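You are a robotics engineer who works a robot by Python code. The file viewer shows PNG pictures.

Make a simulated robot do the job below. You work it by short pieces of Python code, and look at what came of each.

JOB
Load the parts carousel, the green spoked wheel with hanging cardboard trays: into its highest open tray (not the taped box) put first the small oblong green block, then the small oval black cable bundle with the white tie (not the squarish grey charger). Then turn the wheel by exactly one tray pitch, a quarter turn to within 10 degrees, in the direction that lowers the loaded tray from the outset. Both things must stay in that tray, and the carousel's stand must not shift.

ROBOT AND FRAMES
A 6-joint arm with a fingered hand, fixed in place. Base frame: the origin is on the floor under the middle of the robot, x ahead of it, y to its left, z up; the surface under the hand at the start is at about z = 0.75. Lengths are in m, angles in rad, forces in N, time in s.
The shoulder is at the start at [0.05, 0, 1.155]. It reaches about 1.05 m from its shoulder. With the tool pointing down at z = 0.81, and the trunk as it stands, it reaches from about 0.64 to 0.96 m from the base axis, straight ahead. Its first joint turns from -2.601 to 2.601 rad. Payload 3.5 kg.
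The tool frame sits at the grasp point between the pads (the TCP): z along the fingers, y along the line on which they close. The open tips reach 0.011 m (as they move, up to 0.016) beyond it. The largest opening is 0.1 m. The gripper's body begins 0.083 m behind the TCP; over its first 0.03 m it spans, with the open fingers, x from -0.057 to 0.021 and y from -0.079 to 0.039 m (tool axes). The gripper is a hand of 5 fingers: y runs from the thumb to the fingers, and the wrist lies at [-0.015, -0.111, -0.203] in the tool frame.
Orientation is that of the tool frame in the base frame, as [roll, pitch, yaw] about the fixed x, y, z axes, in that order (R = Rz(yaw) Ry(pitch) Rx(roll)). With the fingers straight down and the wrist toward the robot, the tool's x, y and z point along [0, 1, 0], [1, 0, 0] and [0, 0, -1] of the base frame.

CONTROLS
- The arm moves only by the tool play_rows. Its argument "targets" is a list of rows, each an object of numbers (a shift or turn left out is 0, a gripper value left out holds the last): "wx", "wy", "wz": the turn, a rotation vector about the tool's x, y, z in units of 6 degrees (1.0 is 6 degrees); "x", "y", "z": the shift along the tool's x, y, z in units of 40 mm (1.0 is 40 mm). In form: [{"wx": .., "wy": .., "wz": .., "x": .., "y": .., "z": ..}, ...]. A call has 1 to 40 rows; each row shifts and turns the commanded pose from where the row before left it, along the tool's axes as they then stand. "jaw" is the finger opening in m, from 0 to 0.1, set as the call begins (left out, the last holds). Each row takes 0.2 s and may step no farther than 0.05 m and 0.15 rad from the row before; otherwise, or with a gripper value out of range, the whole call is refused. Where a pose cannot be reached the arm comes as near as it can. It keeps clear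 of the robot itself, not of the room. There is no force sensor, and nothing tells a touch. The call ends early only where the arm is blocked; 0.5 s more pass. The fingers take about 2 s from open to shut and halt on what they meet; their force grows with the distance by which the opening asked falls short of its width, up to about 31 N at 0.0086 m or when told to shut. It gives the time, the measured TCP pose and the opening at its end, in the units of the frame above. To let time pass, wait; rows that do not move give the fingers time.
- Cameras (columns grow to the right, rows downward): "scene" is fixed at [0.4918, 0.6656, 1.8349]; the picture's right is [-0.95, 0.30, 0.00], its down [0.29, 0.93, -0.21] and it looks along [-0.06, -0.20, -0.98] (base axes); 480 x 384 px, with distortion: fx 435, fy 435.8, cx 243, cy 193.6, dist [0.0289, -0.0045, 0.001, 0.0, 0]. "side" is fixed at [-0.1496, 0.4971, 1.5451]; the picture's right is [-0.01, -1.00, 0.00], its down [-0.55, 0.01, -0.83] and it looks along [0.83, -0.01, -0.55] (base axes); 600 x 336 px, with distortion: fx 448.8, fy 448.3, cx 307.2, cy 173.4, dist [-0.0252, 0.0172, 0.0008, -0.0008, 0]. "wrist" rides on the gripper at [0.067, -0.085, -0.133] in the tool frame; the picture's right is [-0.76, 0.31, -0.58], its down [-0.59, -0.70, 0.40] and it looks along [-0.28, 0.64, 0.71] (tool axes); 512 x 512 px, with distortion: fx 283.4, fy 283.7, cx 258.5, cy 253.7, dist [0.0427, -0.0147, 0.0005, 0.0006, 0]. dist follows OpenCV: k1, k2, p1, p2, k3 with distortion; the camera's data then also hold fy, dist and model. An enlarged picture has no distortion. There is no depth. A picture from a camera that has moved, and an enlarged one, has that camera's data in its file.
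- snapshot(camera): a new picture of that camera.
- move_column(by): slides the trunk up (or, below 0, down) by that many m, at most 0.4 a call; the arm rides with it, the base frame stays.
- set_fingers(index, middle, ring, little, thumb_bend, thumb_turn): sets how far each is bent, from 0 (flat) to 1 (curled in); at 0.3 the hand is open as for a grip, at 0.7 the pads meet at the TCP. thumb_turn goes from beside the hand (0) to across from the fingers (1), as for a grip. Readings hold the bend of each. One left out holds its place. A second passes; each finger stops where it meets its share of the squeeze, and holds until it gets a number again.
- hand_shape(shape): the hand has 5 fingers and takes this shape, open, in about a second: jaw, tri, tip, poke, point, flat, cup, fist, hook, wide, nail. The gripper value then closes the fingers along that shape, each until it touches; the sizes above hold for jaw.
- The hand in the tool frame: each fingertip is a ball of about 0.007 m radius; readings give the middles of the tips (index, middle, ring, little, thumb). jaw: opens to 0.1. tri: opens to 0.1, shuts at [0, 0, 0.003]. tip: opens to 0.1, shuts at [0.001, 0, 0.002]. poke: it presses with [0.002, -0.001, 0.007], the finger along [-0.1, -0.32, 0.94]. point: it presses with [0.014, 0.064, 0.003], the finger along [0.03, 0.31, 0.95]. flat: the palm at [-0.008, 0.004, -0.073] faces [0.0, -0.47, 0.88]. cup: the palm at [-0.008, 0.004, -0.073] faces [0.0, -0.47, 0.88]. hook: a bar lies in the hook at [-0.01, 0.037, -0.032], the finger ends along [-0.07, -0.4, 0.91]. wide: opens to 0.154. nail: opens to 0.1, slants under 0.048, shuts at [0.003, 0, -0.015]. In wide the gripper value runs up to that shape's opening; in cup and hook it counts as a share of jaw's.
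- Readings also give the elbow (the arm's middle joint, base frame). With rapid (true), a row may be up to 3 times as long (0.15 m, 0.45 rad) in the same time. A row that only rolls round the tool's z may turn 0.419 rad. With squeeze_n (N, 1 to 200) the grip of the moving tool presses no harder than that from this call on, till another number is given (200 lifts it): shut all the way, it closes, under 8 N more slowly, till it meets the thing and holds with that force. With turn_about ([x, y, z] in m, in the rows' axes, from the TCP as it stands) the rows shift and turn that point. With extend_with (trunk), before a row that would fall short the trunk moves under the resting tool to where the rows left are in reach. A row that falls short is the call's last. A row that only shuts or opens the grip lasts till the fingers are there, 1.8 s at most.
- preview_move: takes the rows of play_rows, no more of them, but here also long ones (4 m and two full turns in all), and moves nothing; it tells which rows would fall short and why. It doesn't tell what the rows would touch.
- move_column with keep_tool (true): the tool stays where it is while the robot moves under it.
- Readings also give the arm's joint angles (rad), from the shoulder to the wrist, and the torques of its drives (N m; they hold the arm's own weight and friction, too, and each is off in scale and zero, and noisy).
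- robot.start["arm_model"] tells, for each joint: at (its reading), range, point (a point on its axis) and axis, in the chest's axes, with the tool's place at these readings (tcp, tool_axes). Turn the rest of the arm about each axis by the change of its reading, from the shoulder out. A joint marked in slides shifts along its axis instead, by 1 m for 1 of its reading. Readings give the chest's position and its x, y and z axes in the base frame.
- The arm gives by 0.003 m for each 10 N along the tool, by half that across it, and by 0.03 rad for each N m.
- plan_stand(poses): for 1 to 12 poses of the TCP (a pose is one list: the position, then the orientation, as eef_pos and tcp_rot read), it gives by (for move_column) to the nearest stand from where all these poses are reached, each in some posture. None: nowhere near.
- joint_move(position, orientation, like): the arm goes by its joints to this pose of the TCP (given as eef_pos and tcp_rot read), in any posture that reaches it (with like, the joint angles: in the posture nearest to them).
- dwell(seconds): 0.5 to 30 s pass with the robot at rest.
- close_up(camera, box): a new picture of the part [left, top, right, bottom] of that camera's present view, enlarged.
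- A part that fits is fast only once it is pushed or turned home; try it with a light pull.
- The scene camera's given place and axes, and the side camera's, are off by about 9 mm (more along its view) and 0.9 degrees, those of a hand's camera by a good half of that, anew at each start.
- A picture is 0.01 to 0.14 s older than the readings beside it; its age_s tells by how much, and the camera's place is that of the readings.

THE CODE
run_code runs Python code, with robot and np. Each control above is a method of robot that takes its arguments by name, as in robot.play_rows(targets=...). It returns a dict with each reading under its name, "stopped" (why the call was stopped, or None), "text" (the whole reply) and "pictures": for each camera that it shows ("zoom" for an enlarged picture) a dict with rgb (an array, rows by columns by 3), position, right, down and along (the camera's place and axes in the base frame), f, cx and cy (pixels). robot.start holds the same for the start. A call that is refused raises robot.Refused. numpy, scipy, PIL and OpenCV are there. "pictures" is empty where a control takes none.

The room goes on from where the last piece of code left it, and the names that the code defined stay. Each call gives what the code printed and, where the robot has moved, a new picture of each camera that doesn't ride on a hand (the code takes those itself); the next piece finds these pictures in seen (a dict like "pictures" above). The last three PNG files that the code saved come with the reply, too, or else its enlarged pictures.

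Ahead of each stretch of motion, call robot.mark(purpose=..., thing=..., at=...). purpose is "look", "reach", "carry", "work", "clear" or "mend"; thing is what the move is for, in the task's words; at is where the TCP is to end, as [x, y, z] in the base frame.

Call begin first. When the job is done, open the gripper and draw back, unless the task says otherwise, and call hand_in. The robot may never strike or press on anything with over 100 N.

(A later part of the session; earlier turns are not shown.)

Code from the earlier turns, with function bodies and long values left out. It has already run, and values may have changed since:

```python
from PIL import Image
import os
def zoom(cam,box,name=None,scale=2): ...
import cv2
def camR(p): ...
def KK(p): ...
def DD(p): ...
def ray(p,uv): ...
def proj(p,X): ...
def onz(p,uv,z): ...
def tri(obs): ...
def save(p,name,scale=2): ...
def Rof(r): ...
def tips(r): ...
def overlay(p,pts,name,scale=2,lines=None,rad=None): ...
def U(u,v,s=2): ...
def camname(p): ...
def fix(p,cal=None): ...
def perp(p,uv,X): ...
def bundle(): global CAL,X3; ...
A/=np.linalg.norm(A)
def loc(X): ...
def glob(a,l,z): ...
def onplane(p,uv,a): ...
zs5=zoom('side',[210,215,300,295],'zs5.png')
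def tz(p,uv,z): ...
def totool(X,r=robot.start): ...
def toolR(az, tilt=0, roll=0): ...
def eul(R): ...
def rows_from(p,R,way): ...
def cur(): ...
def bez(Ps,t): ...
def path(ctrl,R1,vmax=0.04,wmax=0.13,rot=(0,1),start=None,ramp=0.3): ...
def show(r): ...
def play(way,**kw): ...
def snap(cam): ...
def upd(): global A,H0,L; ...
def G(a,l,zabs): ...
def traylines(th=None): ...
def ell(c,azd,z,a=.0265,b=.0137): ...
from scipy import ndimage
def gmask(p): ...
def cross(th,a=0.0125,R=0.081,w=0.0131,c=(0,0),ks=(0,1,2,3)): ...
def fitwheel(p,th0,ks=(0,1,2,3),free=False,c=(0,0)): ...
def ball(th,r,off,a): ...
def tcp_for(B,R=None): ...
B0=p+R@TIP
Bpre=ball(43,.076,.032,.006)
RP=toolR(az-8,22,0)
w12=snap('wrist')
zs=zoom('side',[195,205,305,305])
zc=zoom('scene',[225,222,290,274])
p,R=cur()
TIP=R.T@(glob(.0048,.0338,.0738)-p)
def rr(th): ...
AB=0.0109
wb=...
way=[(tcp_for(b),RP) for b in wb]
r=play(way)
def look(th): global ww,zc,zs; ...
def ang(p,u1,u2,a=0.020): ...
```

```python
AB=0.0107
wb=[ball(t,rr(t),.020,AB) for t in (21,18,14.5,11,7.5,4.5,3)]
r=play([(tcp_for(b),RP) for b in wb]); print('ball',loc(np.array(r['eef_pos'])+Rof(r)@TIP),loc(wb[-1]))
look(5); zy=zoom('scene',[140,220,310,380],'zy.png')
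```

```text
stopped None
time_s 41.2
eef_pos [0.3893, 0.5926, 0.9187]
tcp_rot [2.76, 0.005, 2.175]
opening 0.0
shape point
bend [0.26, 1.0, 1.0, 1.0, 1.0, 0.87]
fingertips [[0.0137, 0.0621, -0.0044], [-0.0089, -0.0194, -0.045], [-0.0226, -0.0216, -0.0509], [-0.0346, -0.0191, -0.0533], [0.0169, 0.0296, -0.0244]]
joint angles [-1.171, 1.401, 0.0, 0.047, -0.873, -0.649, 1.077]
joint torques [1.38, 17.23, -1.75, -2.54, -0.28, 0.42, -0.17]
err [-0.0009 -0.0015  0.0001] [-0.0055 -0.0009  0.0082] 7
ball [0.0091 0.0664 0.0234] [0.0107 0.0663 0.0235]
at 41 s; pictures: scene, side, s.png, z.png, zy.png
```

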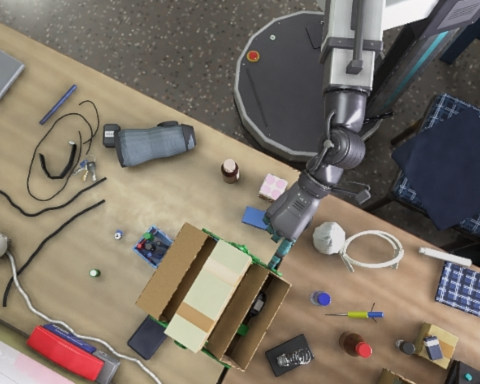

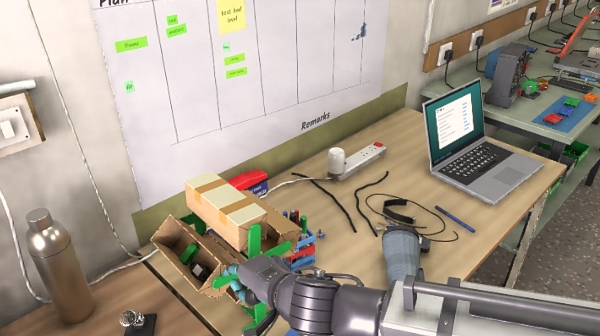

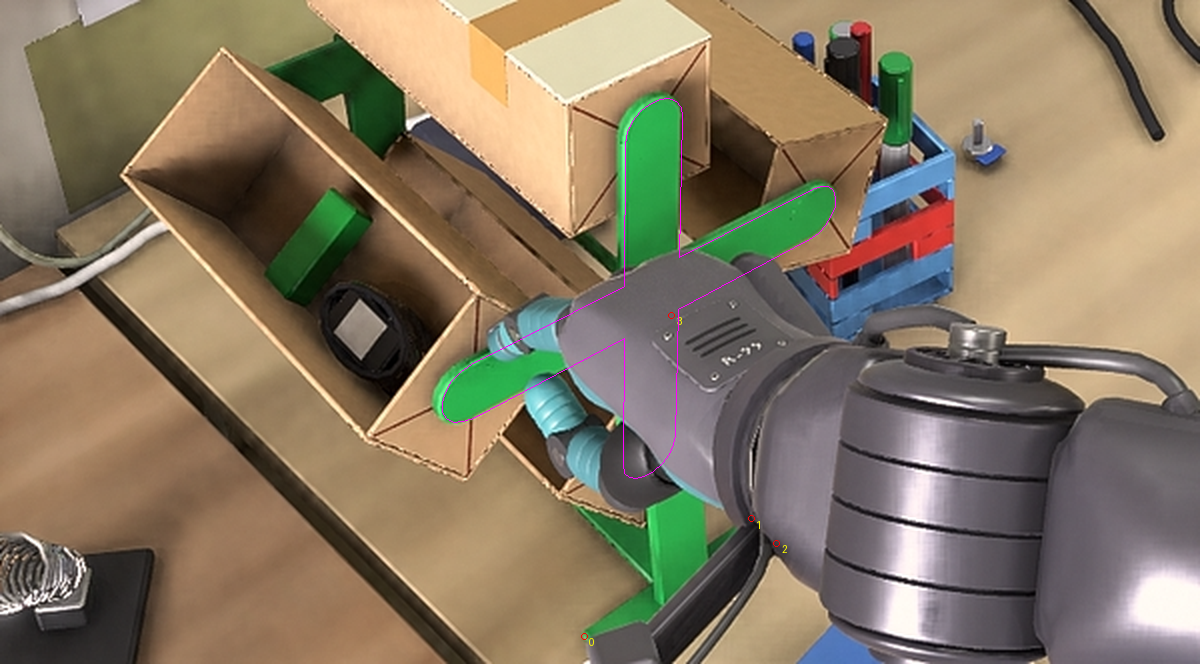

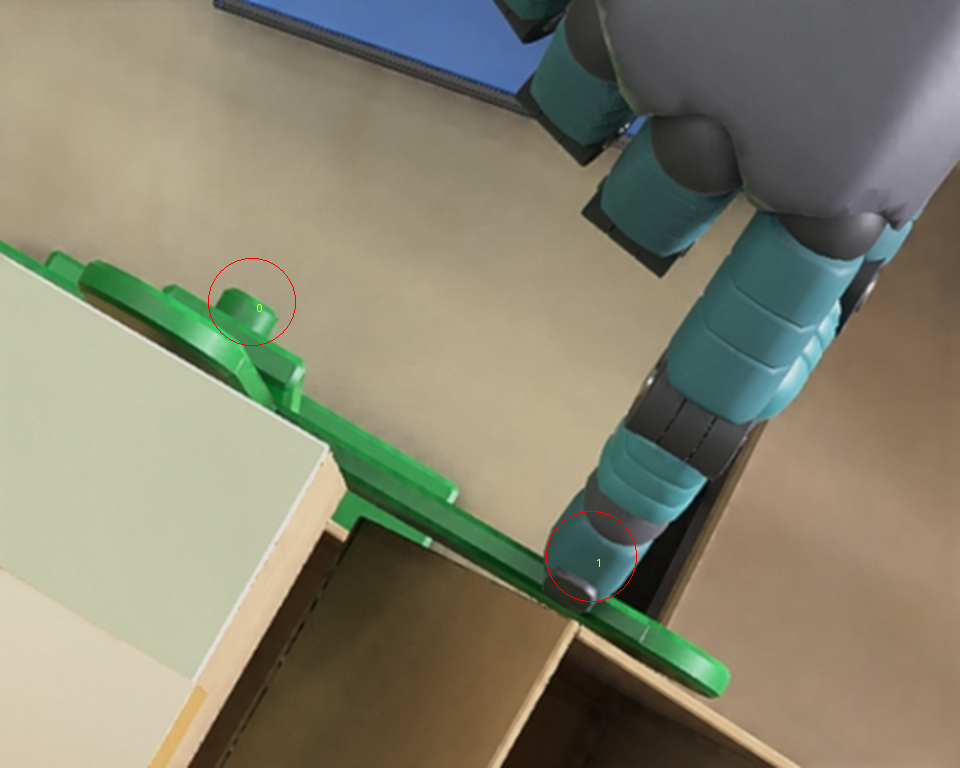

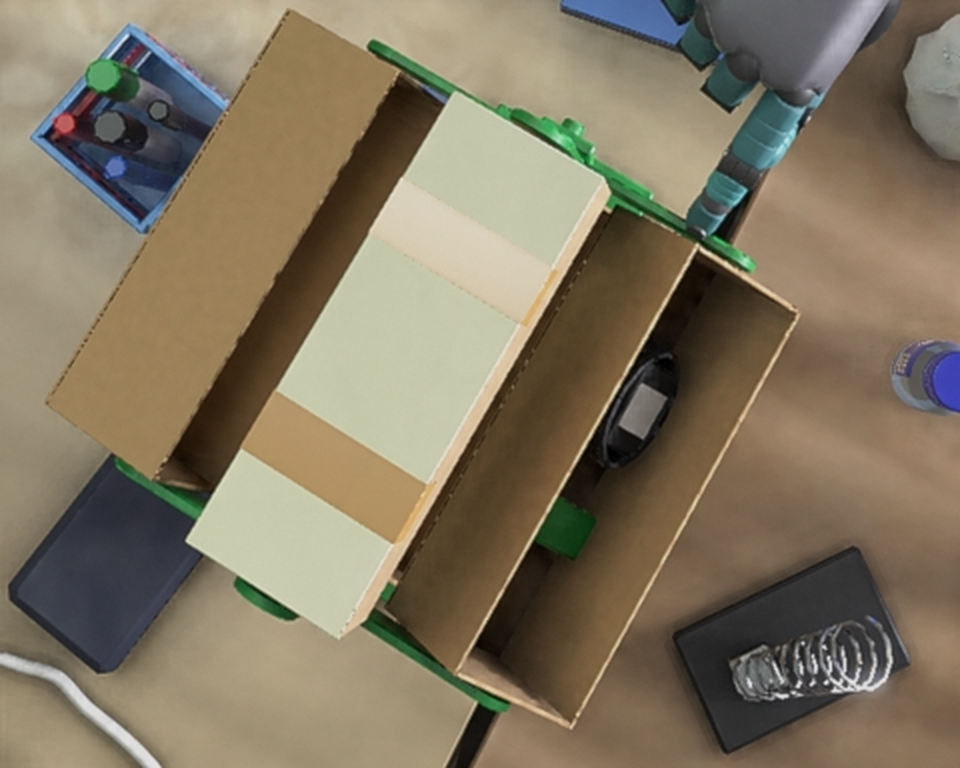

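```python
print('wheel',fitwheel(zs,5,ks=(0,1,2)))
print('loaded rim',ang(zs,(478,291),(366,438)),'wall',ang(zs,(366,438),(467,478)))
print('loaded rim far',ang(zs,(223,48),(122,175),.2075))
print('tray4 wall',ang(zs,(561,495),(643,526)))
print('taped top',ang(zs,(711,35),(567,103)),ang(zs,(567,103),(573,236)))
print('tray3 wall',ang(zs,(886,120),(778,146)),ang(zs,(886,120),(850,250)))
zz=zoom('wrist',[160,100,360,400],'zz.png'); save(ww,'w.png')
zq=zoom('side',[140,205,260,305],'zq.png')
```

```text
wheel 2.75
loaded rim (array([0.069 , 0.0443]), array([0.1207, 0.0065]), -36.2, 0.064) wall (array([0.1207, 0.0065]), array([ 0.0844, -0.0429]), -126.3, 0.0613)
loaded rim far (array([0.0688, 0.0443]), array([0.1207, 0.0064]), -36.1, 0.0643)
tray4 wall (array([ 0.0453, -0.0833]), array([ 0.0085, -0.1317]), -127.3, 0.0608)
taped top (array([-0.0408,  0.1028]), array([0.0241, 0.1066]), 3.4, 0.065) (array([0.0241, 0.1066]), array([0.0274, 0.0446]), -87.0, 0.0621)
tray3 wall (array([-0.1284,  0.011 ]), array([-0.0706,  0.0308]), 18.9, 0.0611) (array([-0.1284,  0.011 ]), array([-0.1076, -0.0495]), -71.0, 0.064)
at 41 s; pictures: zz.png, w.png, zq.png
```

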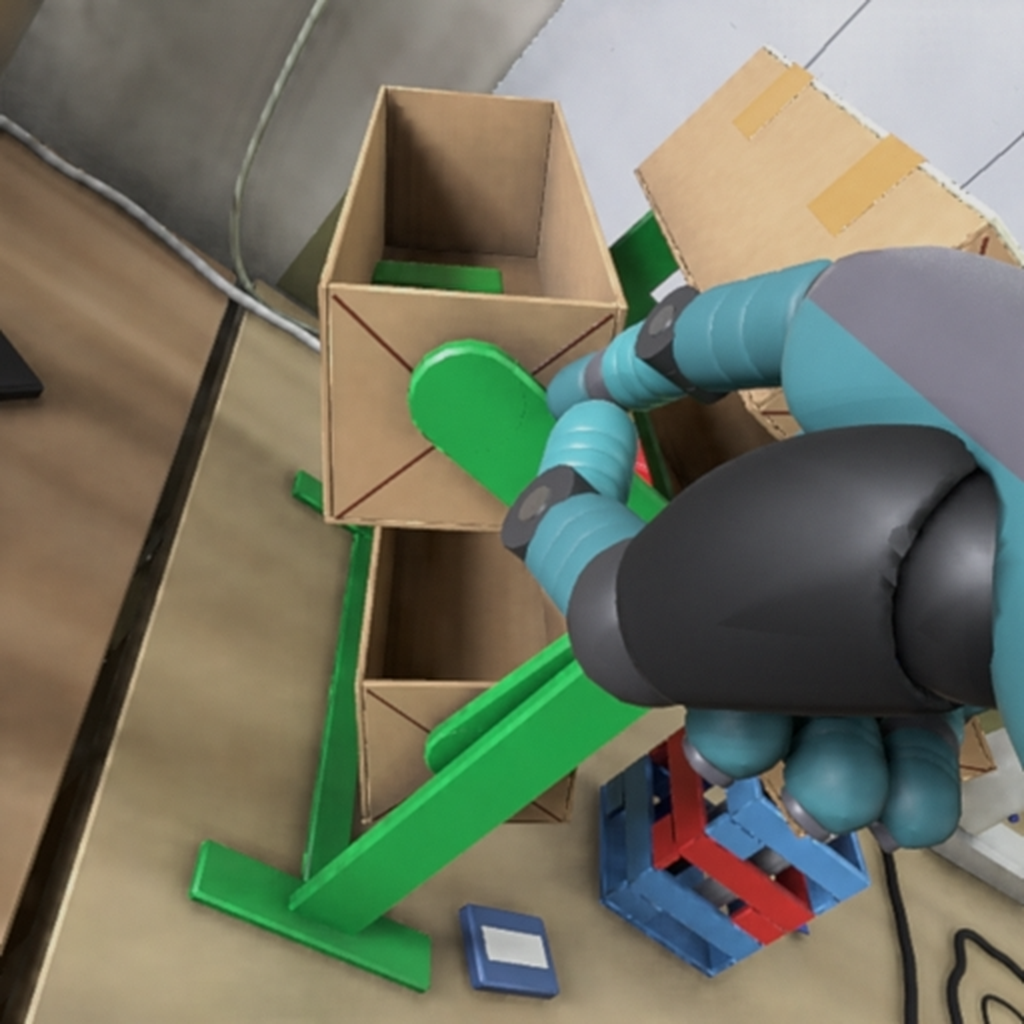

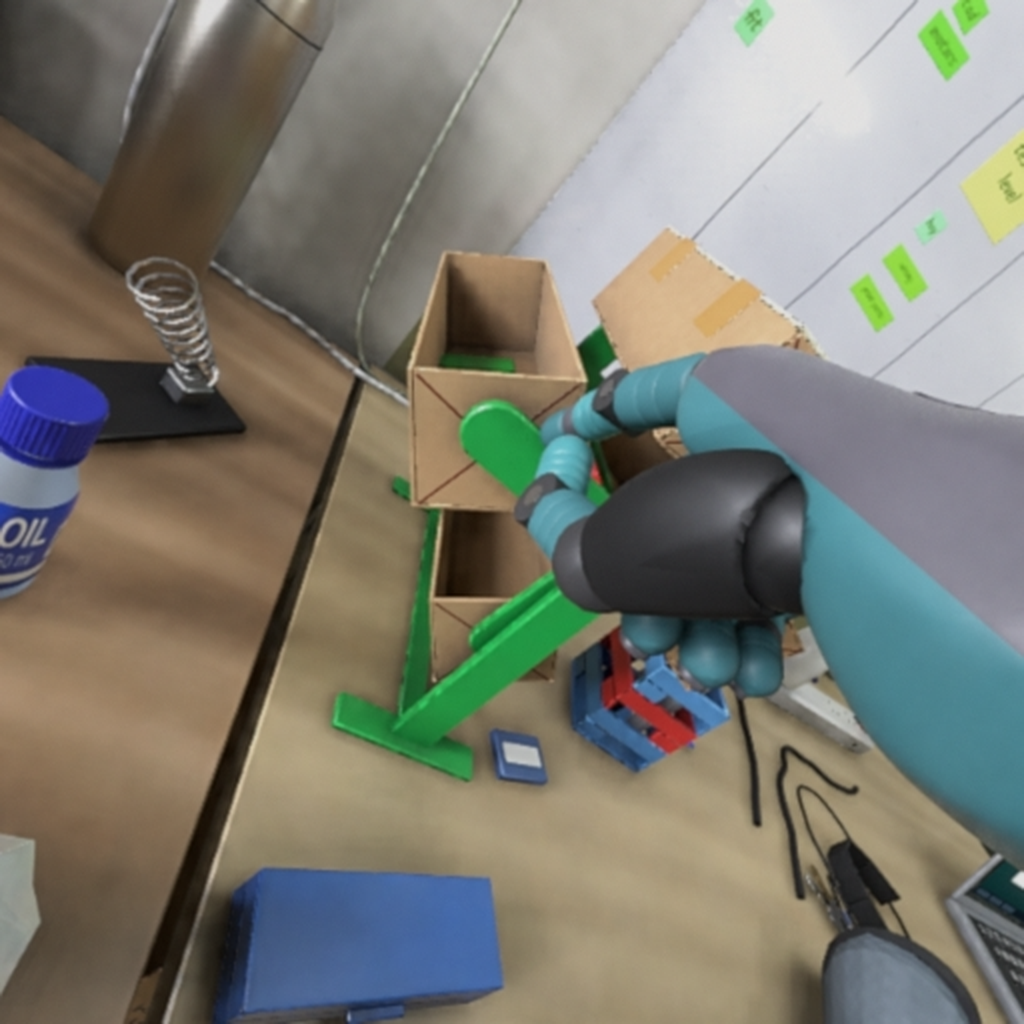

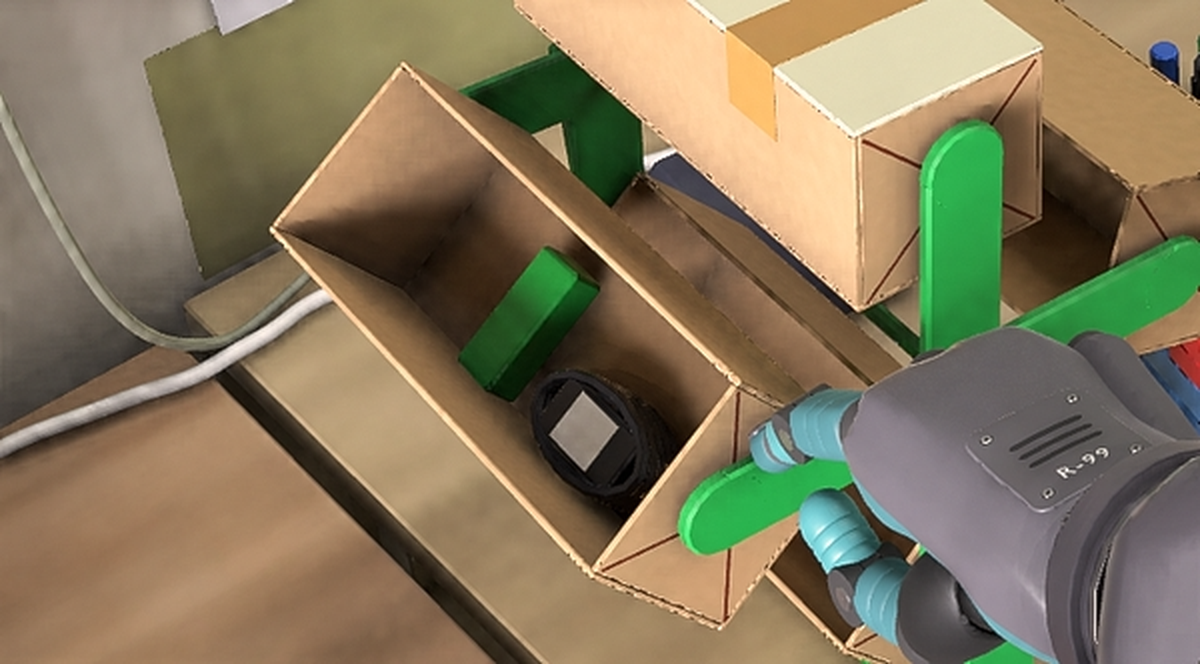

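```python
import glob as gl
fs=sorted(gl.glob('pics/*')); print(len(fs)); print([os.path.basename(f) for f in fs])
```

```text
246
['000_scene.json', '000_scene.png', '000_side.json', '000_side.png', '000_wrist.json', '000_wrist.png', '001_scene.json', '001_scene.png', '001_side.json', '001_side.png', '002_zoom.json', '002_zoom.png', '003_zoom.json', '003_zoom.png', '004_zoom.json', '004_zoom.png', '005_zoom.json', '005_zoom.png', '006_zoom.json', '006_zoom.png', '007_zoom.json', '007_zoom.png', '008_zoom.json', '008_zoom.png', '009_zoom.json', '009_zoom.png', '010_zoom.json', '010_zoom.png', '011_zoom.json', '011_zoom.png', '012_zoom.json', '012_zoom.png', '013_zoom.json', '013_zoom.png', '014_zoom.json', '014_zoom.png', '015_zoom.json', '015_zoom.png', '016_zoom.json', '016_zoom.png', '017_zoom.json', '017_zoom.png', '018_zoom.json', '018_zoom.png', '019_zoom.json', '019_zoom.png', '020_zoom.json', '020_zoom.png', '022_scene.json', '022_scene.png', '022_side.json', '022_side.png', '024_zoom.json', '024_zoom.png', '025_zoom.json', '025_zoom.png', '026_wrist.json', '026_wrist.png', '027_scene.json', '027_scene.png', '027_side.json', '027_side.png', '029_wrist.json', '029_wrist.png', '030_zoom.json', '030_zoom.png', '031_scene.json', '031_scene.png', '031_side.json', '031_side.png', '032_zoom.json', '032_zoom.png', '033_zoom.json', '033_zoom.png', '034_zoom.json', '034_zoom.png', '036_wrist.json', '036_wrist.png', '037_zoom.json', '037_zoom.png', '038_zoom.json', '038_zoom.png', '039_scene.json', '039_scene.png', '039_side.json', '039_side.png', '041_zoom.json', '041_zoom.png', '042_zoom.json', '042_zoom.png', '043_scene.json', '043_scene.png', '043_side.json', '043_side.png', '045_scene.json', '045_scene.png', '045_side.json', '045_side.png', '047_wrist.json', '047_wrist.png',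 '048_zoom.json', '048_zoom.png', '049_zoom.json', '049_zoom.png', '050_scene.json', '050_scene.png', '050_side.json', '050_side.png', '052_wrist.json', '052_wrist.png', '053_zoom.json', '053_zoom.png', '054_scene.json', '054_scene.png', '054_side.json', '054_side.png', '057_wrist.json', '057_wrist.png', '058_zoom.json', '058_zoom.png', '059_scene.json', '059_scene.png', '059_side.json', '059_side.png', '061_scene.json', '061_scene.png', '061_side.json', '061_side.png', '063_wrist.json', '063_wrist.png', '064_zoom.json', '064_zoom.png', '065_zoom.json', '065_zoom.png', '066_scene.json', '066_scene.png', '066_side.json', '066_side.png', '068_zoom.json', '068_zoom.png', '069_zoom.json', '069_zoom.png', '070_zoom.json', '070_zoom.png', '071_scene.json', '071_scene.png', '071_side.json', '071_side.png', '073_zoom.json', '073_zoom.png', '074_zoom.json', '074_zoom.png', '075_scene.json', '075_scene.png', '075_side.json', '075_side.png', '076_zoom.json', '076_zoom.png', '078_scene.json', '078_scene.png', '078_side.json', '078_side.png', '080_wrist.json', '080_wrist.png', '081_zoom.json', '081_zoom.png', '082_scene.json', '082_scene.png', '082_side.json', '082_side.png', '084_wrist.json', '084_wrist.png', '085_zoom.json', '085_zoom.png', '086_scene.json', '086_scene.png', '086_side.json', '086_side.png', '089_wrist.json', '089_wrist.png', '090_zoom.json', '090_zoom.png', '091_scene.json', '091_scene.png', '091_side.json', '091_side.png', '093_zoom.json', '093_zoom.png', '094_zoom.json', '094_zoom.png', '095_wrist.json', '095_wrist.png', '096_zoom.json', '096_zoom.png', '097_scene.json', '097_scene.png', '097_side.json', '097_side.png', '099_scene.json', '099_scene.png', '099_side.json', '099_side.png', '101_scene.json', '101_scene.png', '101_side.json', '101_side.png', '103_wrist.json',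 '103_wrist.png', '104_zoom.json', '104_zoom.png', '105_zoom.json', '105_zoom.png', '106_scene.json', '106_scene.png', '106_side.json', '106_side.png', '108_wrist.json', '108_wrist.png', '109_zoom.json', '109_zoom.png', '110_zoom.json', '110_zoom.png', '111_scene.json', '111_scene.png', '111_side.json', '111_side.png', '112_zoom.json', '112_zoom.png', '113_zoom.json', '113_zoom.png', '115_wrist.json', '115_wrist.png', '116_zoom.json', '116_zoom.png', '117_zoom.json', '117_zoom.png', '118_zoom.json', '118_zoom.png', '119_scene.json', '119_scene.png', '119_side.json', '119_side.png', '120_zoom.json', '120_zoom.png', '121_zoom.json', '121_zoom.png']
at 41 s; pictures: none, as the robot has not moved
```

```python
I1=np.array(Image.open('pics/058_zoom.png').convert('RGB')); I2=np.array(Image.open('pics/090_zoom.png').convert('RGB'))
import json; J=json.load(open('pics/058_zoom.json')); 
pz={k:(np.array(v) if isinstance(v,list) else v) for k,v in J.items()}; print(pz.keys())
pts={'rimO':(541,431),'rimI':(692,349),'botO':(556,557),'farO':(279,185),'spoke1':(600,455),'spoke2':(895,263),'t4':(338,400),'taped':(853,220),'t3':(979,467),'peg':(796,492)}
g1=cv2.cvtColor(I1,cv2.COLOR_RGB2GRAY);g2=cv2.cvtColor(I2,cv2.COLOR_RGB2GRAY)
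p1=np.array([U(*v) for v in pts.values()],np.float32)[:,None]
p2,st,_=cv2.calcOpticalFlowPyrLK(g1,g2,p1,None,winSize=(13,13),maxLevel=1)
for k,a_,b_ in zip(pts,p1[:,0],p2[:,0]): print(k,b_-a_,(onplane(pz,b_,.02)-onplane(pz,a_,.02))[1:]*1000)
```

```text
dict_keys(['position', 'right', 'down', 'along', 'f', 'cx', 'cy', 'age_s'])
rimO [-0.0703  0.4841] [ 0.1079 -0.3833]
rimI [-0.2303  0.1994] [ 0.2071 -0.0655]
botO [-0.0988  0.243 ] [ 0.1049 -0.1717]
farO [0.0597 0.1884] [-0.0097 -0.1435]
spoke1 [-0.1398  0.2792] [ 0.1389 -0.1804]
spoke2 [-0.2377 -0.0746] [0.2289 0.2017]
t4 [0.1546 0.0951] [-0.0823 -0.132 ]
taped [-0.4951 -0.0589] [0.4555 0.3   ]
t3 [ 0.098  -0.3659] [-0.1165  0.3547]
peg [-0.0138 -0.0028] [0.0128 0.0117]
at 41 s; pictures: none, as the robot has not moved
```

```python
def edge(p,u1,u2,a=0.020,half=4,n=30,sign=None):
    im=cv2.cvtColor(p['rgb'],cv2.COLOR_RGB2GRAY).astype(float); im=ndimage.gaussian_filter(im,0.8)
    a1=np.array(U(*u1));a2=np.array(U(*u2));d=(a2-a1)/np.linalg.norm(a2-a1);nn=np.array([-d[1],d[0]]);P_=[]
    s=np.linspace(-half,half,81)
    for t in np.linspace(.1,.9,n):
        c=a1+t*(a2-a1); q=c+np.outer(s,nn); v=ndimage.map_coordinates(im,[q[:,1],q[:,0]],order=3)
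        P_.append(onplane(p,q[np.argmin(v)],a)[1:])
    P_=np.array(P_); c=P_.mean(0); u,sv,vt=np.linalg.svd(P_-c); e=vt[0]*np.sign(vt[0]@(P_[-1]-P_[0]))
    return round(float(np.degrees(np.arctan2(e[1],e[0]))),2),c,round(sv[1]/np.sqrt(n)*1000,2)
def dia(p,u1,u2): return ang(p,u1,u2)[2:]
# printed diagonals on the end faces (corner to corner)
print('now loaded',dia(zz,(333,296),(612,315)),dia(zz,(333,296),(338,516)),dia(zz,(338,516),(612,315)))
print('now loaded rim',dia(zz,(325,284),(626,307)),'t4 rim',dia(zz,(362,681),(520,683)),'t4 wall',dia(zz,(362,681),(363,820)),'t4 bottom',dia(zz,(363,820),(568,821)),'t1 bottom',dia(zz,(326,521),(500,529)))
print('now side',dia(zq,(601,570),(739,394)),dia(zq,(601,570),(725,621)))
print('start side',dia(zs5,(218,335),(449,207)),dia(zs5,(218,335),(249,527)))
print('start taped',dia(zs5,(596,207),(871,45)),'now taped',dia(zq,(864,303),(1037,60)))
```

```text
now loaded (143.9, 0.0591) (-126.4, 0.0564) (100.0, 0.0815)
now loaded rim (144.3, 0.0634) t4 rim (141.9, 0.0437) t4 wall (-126.5, 0.0606) t4 bottom (142.0, 0.0644) t1 bottom (143.6, 0.0425)
now side (145.2, 0.0591) (-126.0, 0.0581)
start side (179.8, 0.0593) (-90.2, 0.0578)
start taped (178.7, 0.0832) now taped (141.1, 0.0836)
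at 41 s; pictures: none, as the robot has not moved
```

```python
def rimball(th,phi,x,y,a):
    t=np.radians(th);f=np.radians(phi); Pv=0.081*np.array([np.cos(t),np.sin(t)])
    q=Pv+np.array([x*np.cos(f)-y*np.sin(f),x*np.sin(f)+y*np.cos(f)]); return glob(a,q[0],q[1])
AR=0.0215
wb=[glob(.0085,.069,.029),glob(.008,.076,.042),rimball(5,-36,-.024,.0385,.011),rimball(5,-36,-.024,.0385,.018),rimball(5,-36,-.024,.034,AR),rimball(5,-36,-.024,.030,AR)]+[rimball(5,f,-.024+(f+36)*0.00004,.028,AR) for f in (-34,-29,-23,-18,-15)]
for b in wb: print(loc(b))
way=[(tcp_for(b),RP) for b in wb]
robot.mark(purpose='work',thing='loaded tray, kept upright',at=[float(x) for x in way[-1][0]])
r=play(way); print('ball',loc(np.array(r['eef_pos'])+Rof(r)@TIP),loc(wb[-1]))
look(5); zz=zoom('wrist',[160,100,360,400],'zz.png')
```

```text
[0.0085 0.069  0.029 ]
[0.008 0.076 0.042]
[0.011  0.0839 0.0523]
[0.018  0.0839 0.0523]
[0.0215 0.0813 0.0487]
[0.0215 0.0789 0.0454]
[0.0215 0.0765 0.0436]
[0.0215 0.0735 0.043 ]
[0.0215 0.07   0.042 ]
[0.0215 0.0672 0.0409]
[0.0215 0.0656 0.0401]
stopped None
time_s 43.9
eef_pos [0.3986, 0.6014, 0.9339]
tcp_rot [2.759, -0.007, 2.165]
opening 0.0
shape point
bend [0.26, 1.0, 1.0, 1.0, 1.0, 0.87]
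fingertips [[0.0145, 0.0622, -0.0032], [-0.0089, -0.0194, -0.045], [-0.0226, -0.0216, -0.0509], [-0.0346, -0.0191, -0.0533], [0.0169, 0.0296, -0.0244]]
joint angles [-1.161, 1.435, 0.0, 0.056, -0.836, -0.663, 1.04]
joint torques [0.98, 17.58, -2.06, -2.23, -0.33, 0.42, -0.14]
err [-0.0001  0.0006 -0.0013] [ 0.005   0.0051 -0.0018] 11
ball [0.0218 0.0658 0.0388] [0.0215 0.0656 0.0401]
at 44 s; pictures: scene, side, s.png, z.png, zz.png
```

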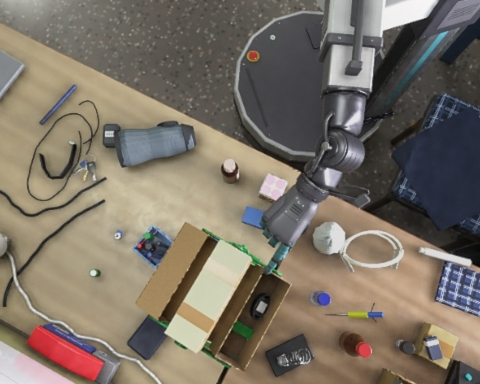

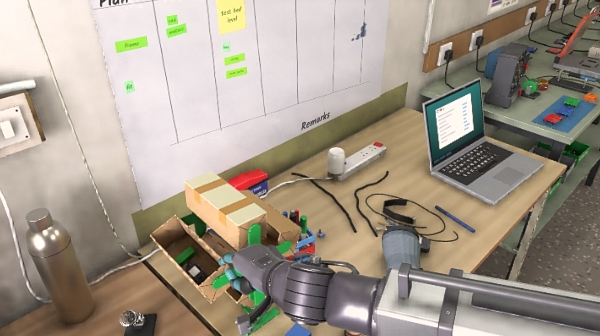

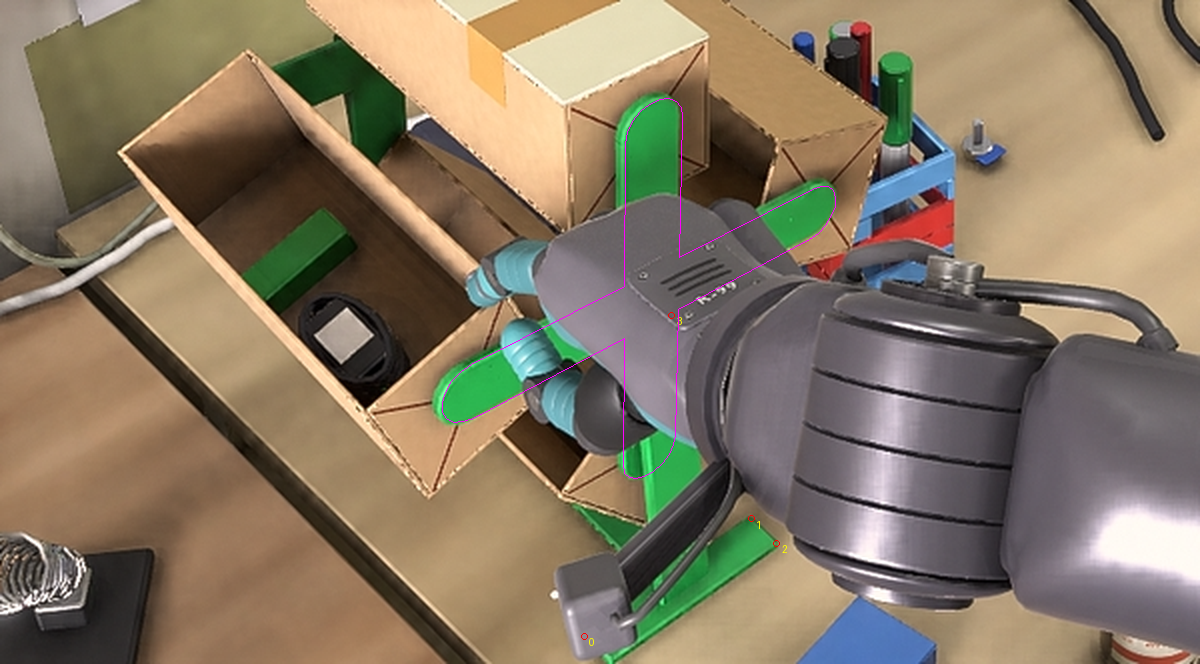

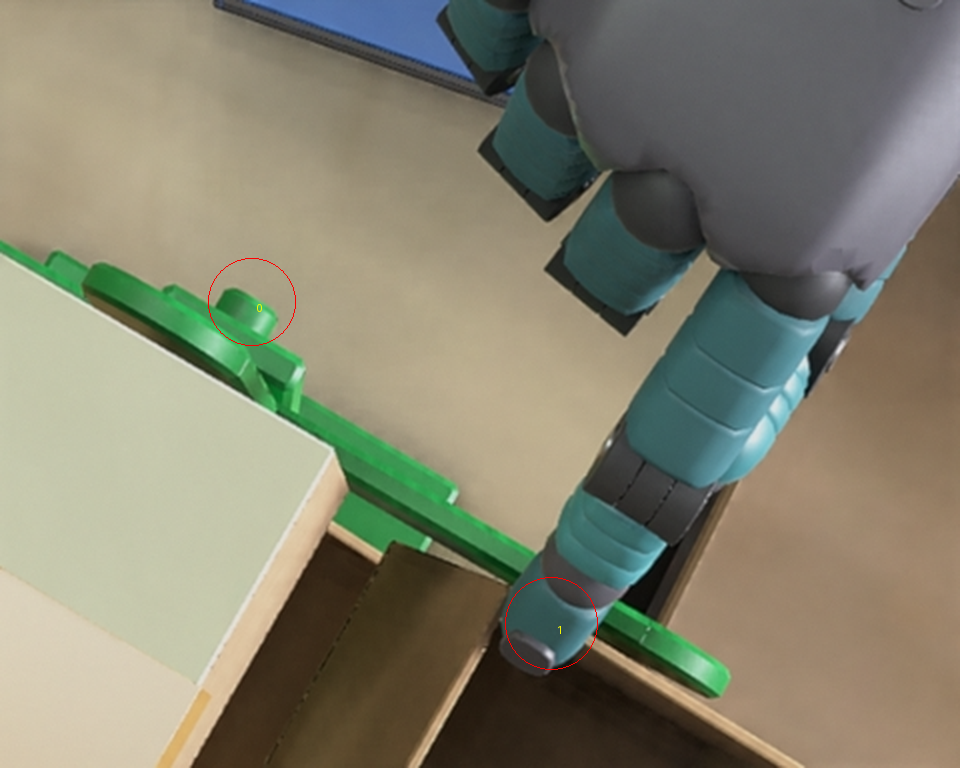

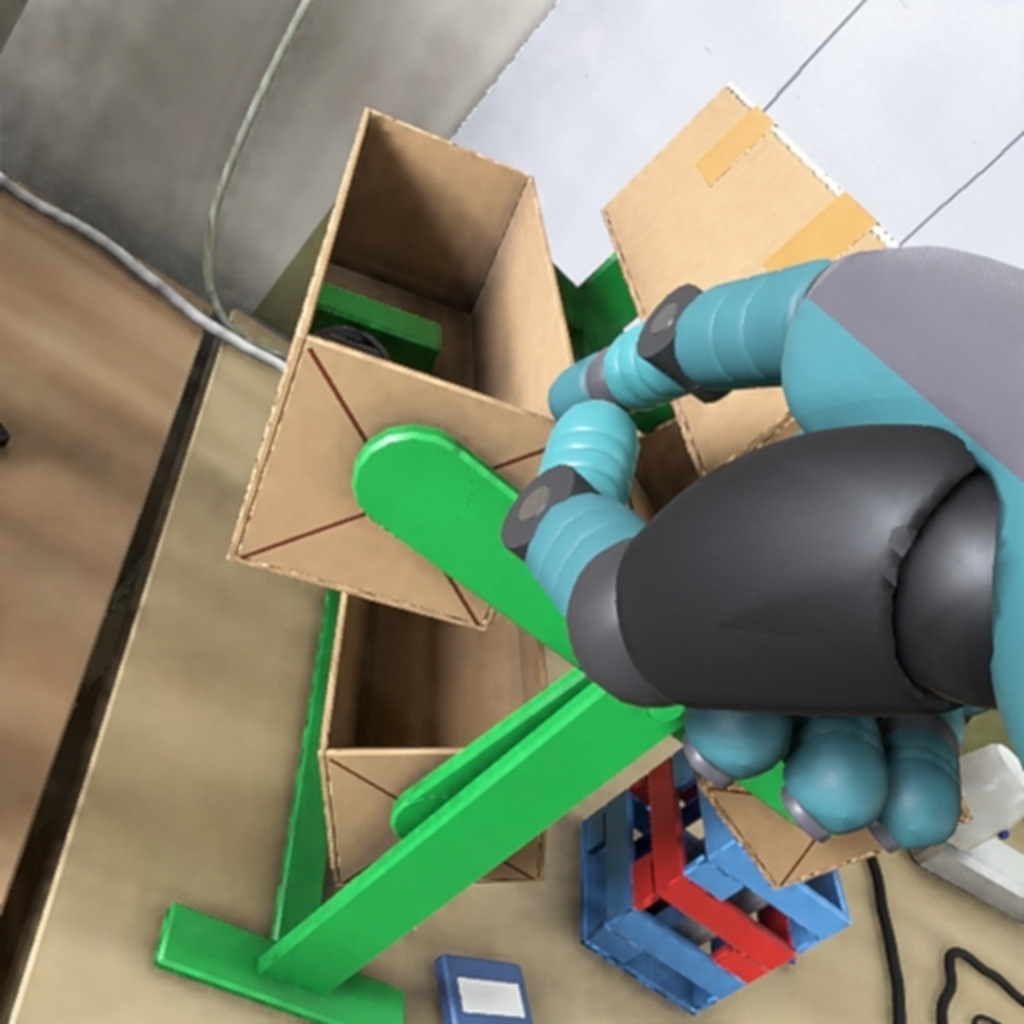

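```python
print('loaded rim far',ang(zs,(248,50),(119,153),.2075),'wall',ang(zs,(367,410),(431,496)))
print('wrist wall',ang(zz,(303,334),(230,556)),'bottom',ang(zz,(230,556),(487,628)))
print('taped top',ang(zs,(709,35),(564,104)))
zq=zoom('side',[195,245,265,300]); B=np.array(r['eef_pos'])+Rof(r)@TIP; overlay(fix(zq),np.array([B]),'zq.png',rad=.007,lines=cross(4.5))
```

```text
loaded rim far (array([0.0585, 0.0377]), array([0.1198, 0.0177]), -18.2, 0.0644) wall (array([0.1184, 0.0192]), array([ 0.0999, -0.0406]), -107.2, 0.0626)
wrist wall (array([0.1196, 0.0166]), array([ 0.1013, -0.0414]), -107.5, 0.0609) bottom (array([ 0.1013, -0.0414]), array([ 0.0393, -0.0213]), 162.0, 0.0651)
taped top (array([-0.0398,  0.1033]), array([0.0254, 0.1069]), 3.2, 0.0653)
at 44 s; pictures: zq.png
```

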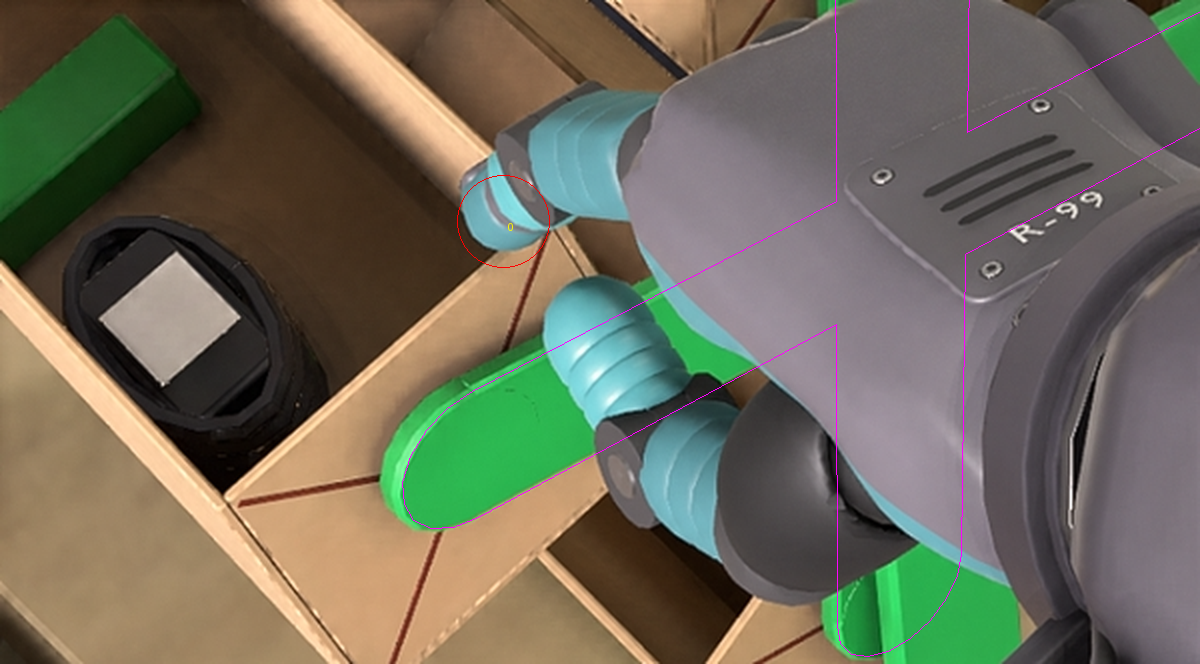

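```python
YC=0.0268
wb=[rimball(4.7,f,-.0245+(f+18)*0.00007,YC,AR) for f in (-13,-7,-1,2)]
wb+=[rimball(4.7,2,-.020,YC+.0045,AR),rimball(4.7,2,-.011,YC+.006,AR),rimball(4.7,2,-.002,YC+.0045,AR),rimball(4.7,1,-.0005,YC+.0015,AR)]
wb+=[rimball(t,0,-.001,YC,AR) for t in (2.5,-1,-5,-9,-13,-16,-18)]
for b in wb: print(loc(b))
way=[(tcp_for(b),RP) for b in wb]
robot.mark(purpose='work',thing='carousel wheel',at=[float(x) for x in tcp_for(rimball(-47,0,0,YC,AR))])
r=play(way); print('ball',loc(np.array(r['eef_pos'])+Rof(r)@TIP),loc(wb[-1]))
look(-18); zz=zoom('wrist',[160,100,360,400],'zz.png')
```

```text
[0.0215 0.0632 0.0382]
[0.0215 0.0604 0.0361]
[0.0215 0.0579 0.0338]
[0.0215 0.0567 0.0326]
[0.0215 0.0596 0.0372]
[0.0215 0.0686 0.039 ]
[0.0215 0.0776 0.0378]
[0.0215 0.0797 0.0349]
[0.0215 0.0799 0.0303]
[0.0215 0.08   0.0254]
[0.0215 0.0797 0.0197]
[0.0215 0.079  0.0141]
[0.0215 0.0779 0.0086]
[0.0215 0.0769 0.0045]
[0.0215 0.076  0.0018]
stopped None
time_s 47.4
eef_pos [0.3919, 0.6083, 0.8983]
tcp_rot [2.752, 0.003, 2.165]
opening 0.0
shape point
bend [0.26, 1.0, 1.0, 1.0, 1.0, 0.87]
fingertips [[0.0135, 0.063, -0.0044], [-0.0089, -0.0194, -0.045], [-0.0226, -0.0216, -0.0509], [-0.0346, -0.0191, -0.0533], [0.0169, 0.0296, -0.0244]]
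joint angles [-1.182, 1.367, 0.0, 0.065, -0.93, -0.635, 1.15]
joint torques [1.07, 17.96, -1.95, -3.93, -0.28, 0.38, -0.17]
err [ 0.0002 -0.0003  0.0014] [ 0.0007 -0.0063 -0.0018] 15
ball [0.0214 0.0757 0.0035] [0.0215 0.076  0.0018]
at 47 s; pictures: scene, side, s.png, z.png, zz.png
```

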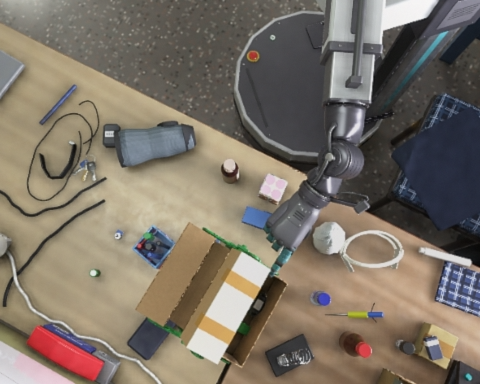

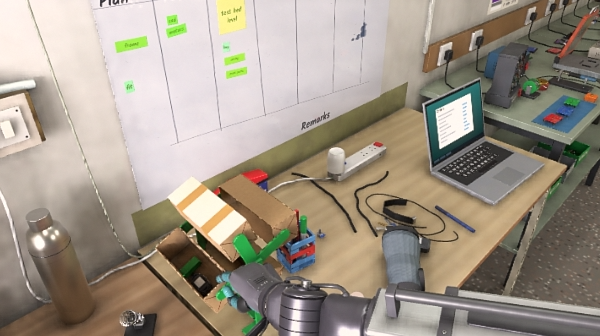

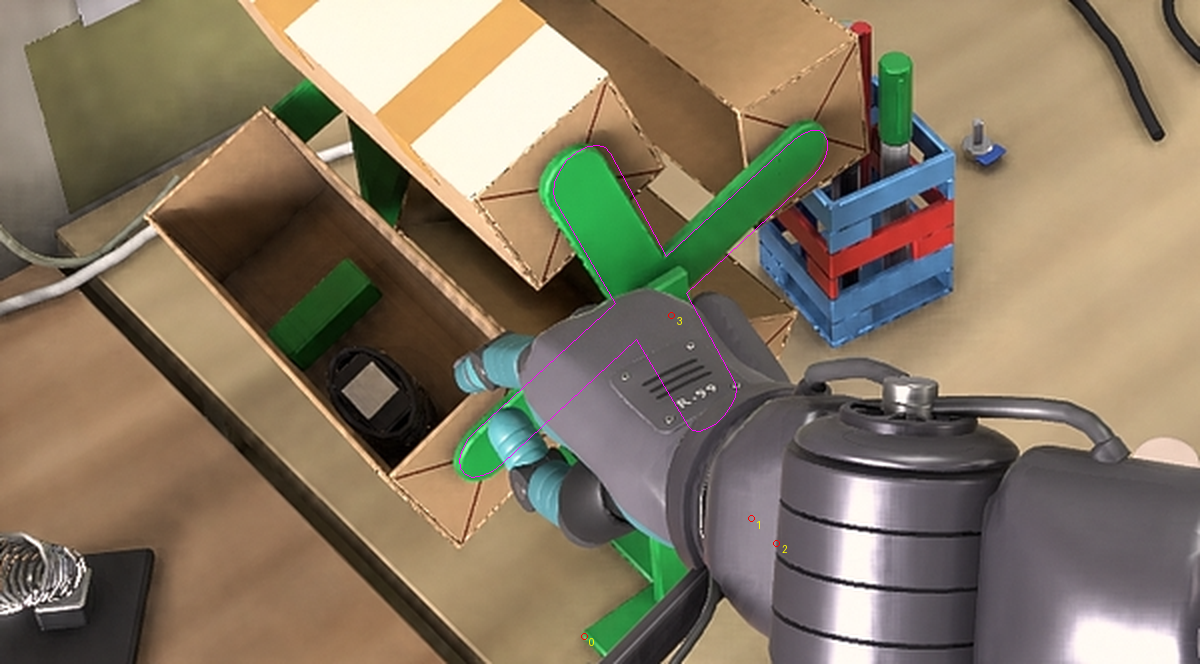

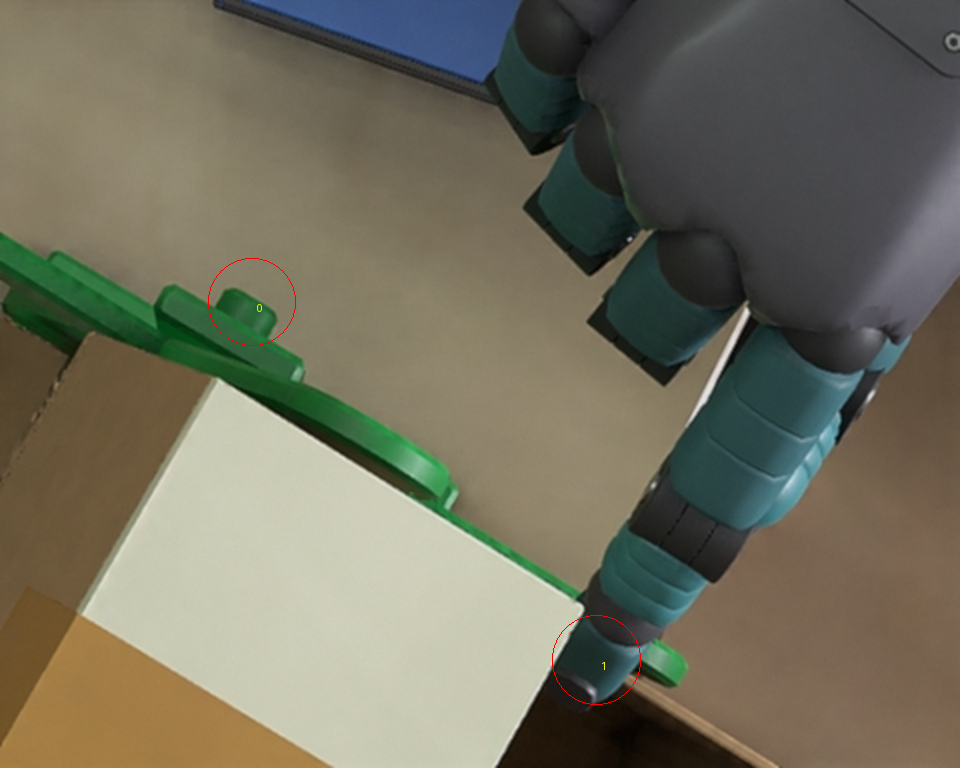

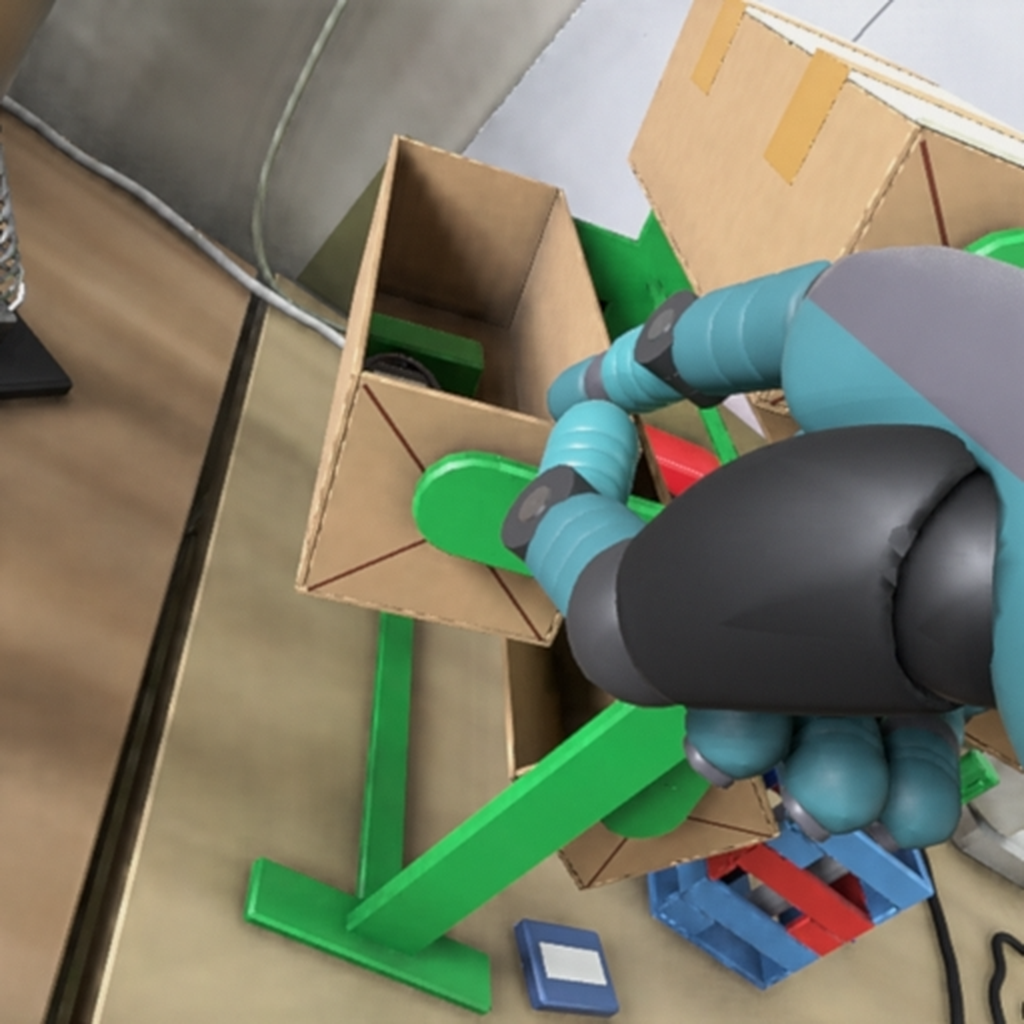

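```python
print('wheel',fitwheel(zs,-18,ks=(1,2)))
print('loaded rim far',ang(zs,(264,107),(145,216),.2075),'wall',ang(zs,(390,478),(459,547)))
print('wrist wall',ang(zz,(360,372),(297,590)),'bottom',ang(zz,(297,590),(548,645)))
print('taped top',ang(zs,(608,75),(473,198)))
B=np.array(r['eef_pos'])+Rof(r)@TIP; print(loc(B))
zq=zoom('side',[190,255,260,315]);overlay(fix(zq),np.array([B]),'zq.png',rad=.007,lines=cross(-19))
```

```text
wheel -20.25
loaded rim far (array([0.0566, 0.0059]), array([ 0.1157, -0.0192]), -23.0, 0.0642) wall (array([ 0.1145, -0.0193]), array([ 0.092 , -0.0759]), -111.7, 0.0609)
wrist wall (array([ 0.1152, -0.0195]), array([ 0.0926, -0.076 ]), -111.8, 0.0608) bottom (array([ 0.0926, -0.076 ]), array([ 0.0332, -0.0515]), 157.6, 0.0642)
taped top (array([0.0059, 0.1094]), array([0.066 , 0.0872]), -20.3, 0.064)
[0.0214 0.0757 0.0035]
at 47 s; pictures: zq.png
```

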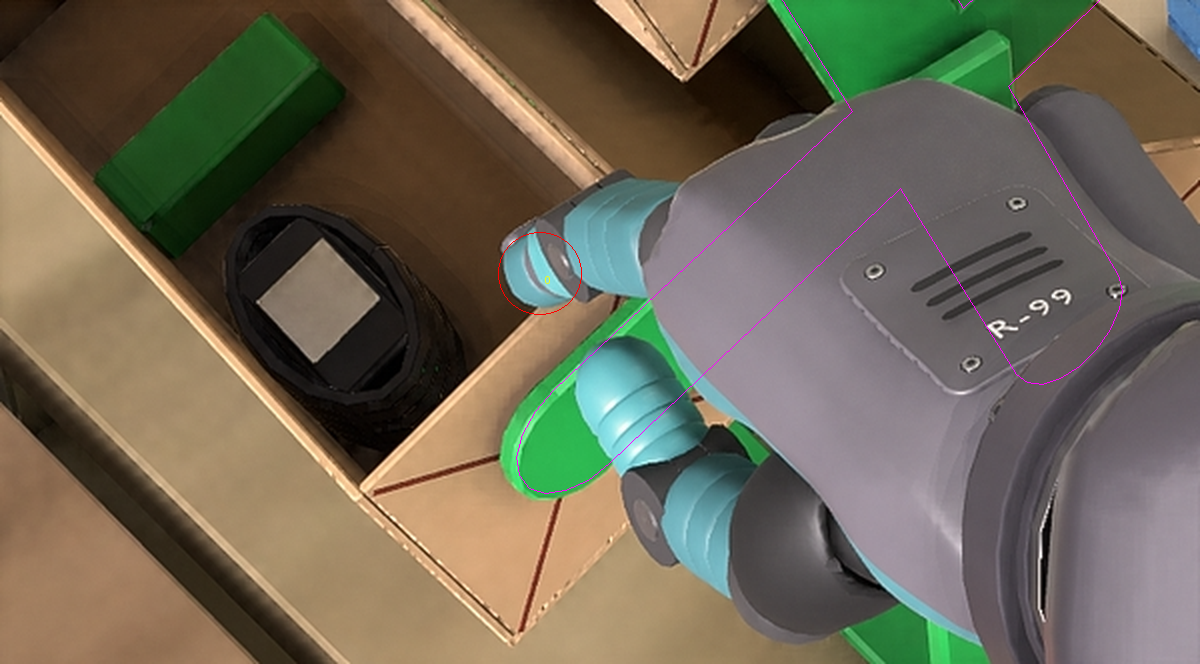

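```python
for nm,o in dict(tip=[(zc,U(592,662)),(zz,U(572,396)),(zq,U(540,268))],dip=[(zc,U(622,612)),(zz,U(600,377))],pip=[(zc,U(690,530)),(zz,U(672,352))],thumb=[(zq,U(622,380)),(zz,U(596,445))]).items():
    X,e=tri([(fix(p),uv) for p,uv in o]); print(nm,loc(X),loc(X)-loc(B),e)
print('box corner',onplane(zs,U(539,289),.02))
```

```text
tip [0.0222 0.0756 0.0037] [ 0.0008 -0.0001  0.0002] [0.0004, 0.0009, 0.0005]
dip [0.0141 0.0768 0.0129] [-0.0072  0.0011  0.0094] [0.0018, 0.0018]
pip [-0.0014  0.0782  0.0296] [-0.0227  0.0025  0.0262] [0.0009, 0.0009]
thumb [-0.0136  0.0822  0.0109] [-0.0349  0.0065  0.0075] [0.0002, 0.0002]
box corner [0.02   0.0442 0.0287]
at 47 s; pictures: none, as the robot has not moved
```

```python
def r2(a): a=np.radians(a); return np.array([[np.cos(a),-np.sin(a)],[np.sin(a),np.cos(a)]])
def gaps(Bl,th):
    S=Bl+np.array([.0008,0,.0002])+np.outer(np.linspace(0,1,40),[-.0235,.0026,.026]); W=np.c_[S[:,0],S[:,1:]@r2(th)]
    def bd(Pp,lo,hi): return np.linalg.norm(np.maximum(0,np.maximum(np.array(lo)-Pp,Pp-np.array(hi))),axis=1).min()-.007
    return round(bd(W,[.0128,-.09,-.0131],[.0175,.09,.0131])*1000,1),round(bd(W,[.020,-.033,.0418],[.2,.033,.104])*1000,1)
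TH=-19.4
for ab in (.030,.033,.036):
    print(ab,[(f,gaps(loc(rimball(TH,f,-.0275,.0275,ab)),TH)) for f in (-22,-12,-4,4,8,12,16,20)])
```

```text
0.03 [(-22, (np.float64(13.7), np.float64(11.2))), (-12, (np.float64(10.1), np.float64(6.9))), (-4, (np.float64(7.0), np.float64(5.1))), (4, (np.float64(3.7), np.float64(5.6))), (8, (np.float64(2.0), np.float64(6.5))), (12, (np.float64(0.2), np.float64(7.8))), (16, (np.float64(-1.6), np.float64(9.3))), (20, (np.float64(-3.4), np.float64(11.0)))]
0.033 [(-22, (np.float64(15.7), np.float64(10.5))), (-12, (np.float64(12.3), np.float64(6.0))), (-4, (np.float64(9.2), np.float64(3.7))), (4, (np.float64(5.9), np.float64(3.6))), (8, (np.float64(4.2), np.float64(4.4))), (12, (np.float64(2.4), np.float64(5.6))), (16, (np.float64(0.6), np.float64(7.2))), (20, (np.float64(-1.2), np.float64(9.1)))]
0.036 [(-22, (np.float64(17.9), np.float64(9.7))), (-12, (np.float64(14.5), np.float64(5.3))), (-4, (np.float64(11.4), np.float64(2.5))), (4, (np.float64(8.1), np.float64(1.7))), (8, (np.float64(6.4), np.float64(2.3))), (12, (np.float64(4.6), np.float64(3.5))), (16, (np.float64(2.8), np.float64(5.3))), (20, (np.float64(1.0), np.float64(7.4)))]
at 47 s; pictures: none, as the robot has not moved
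```

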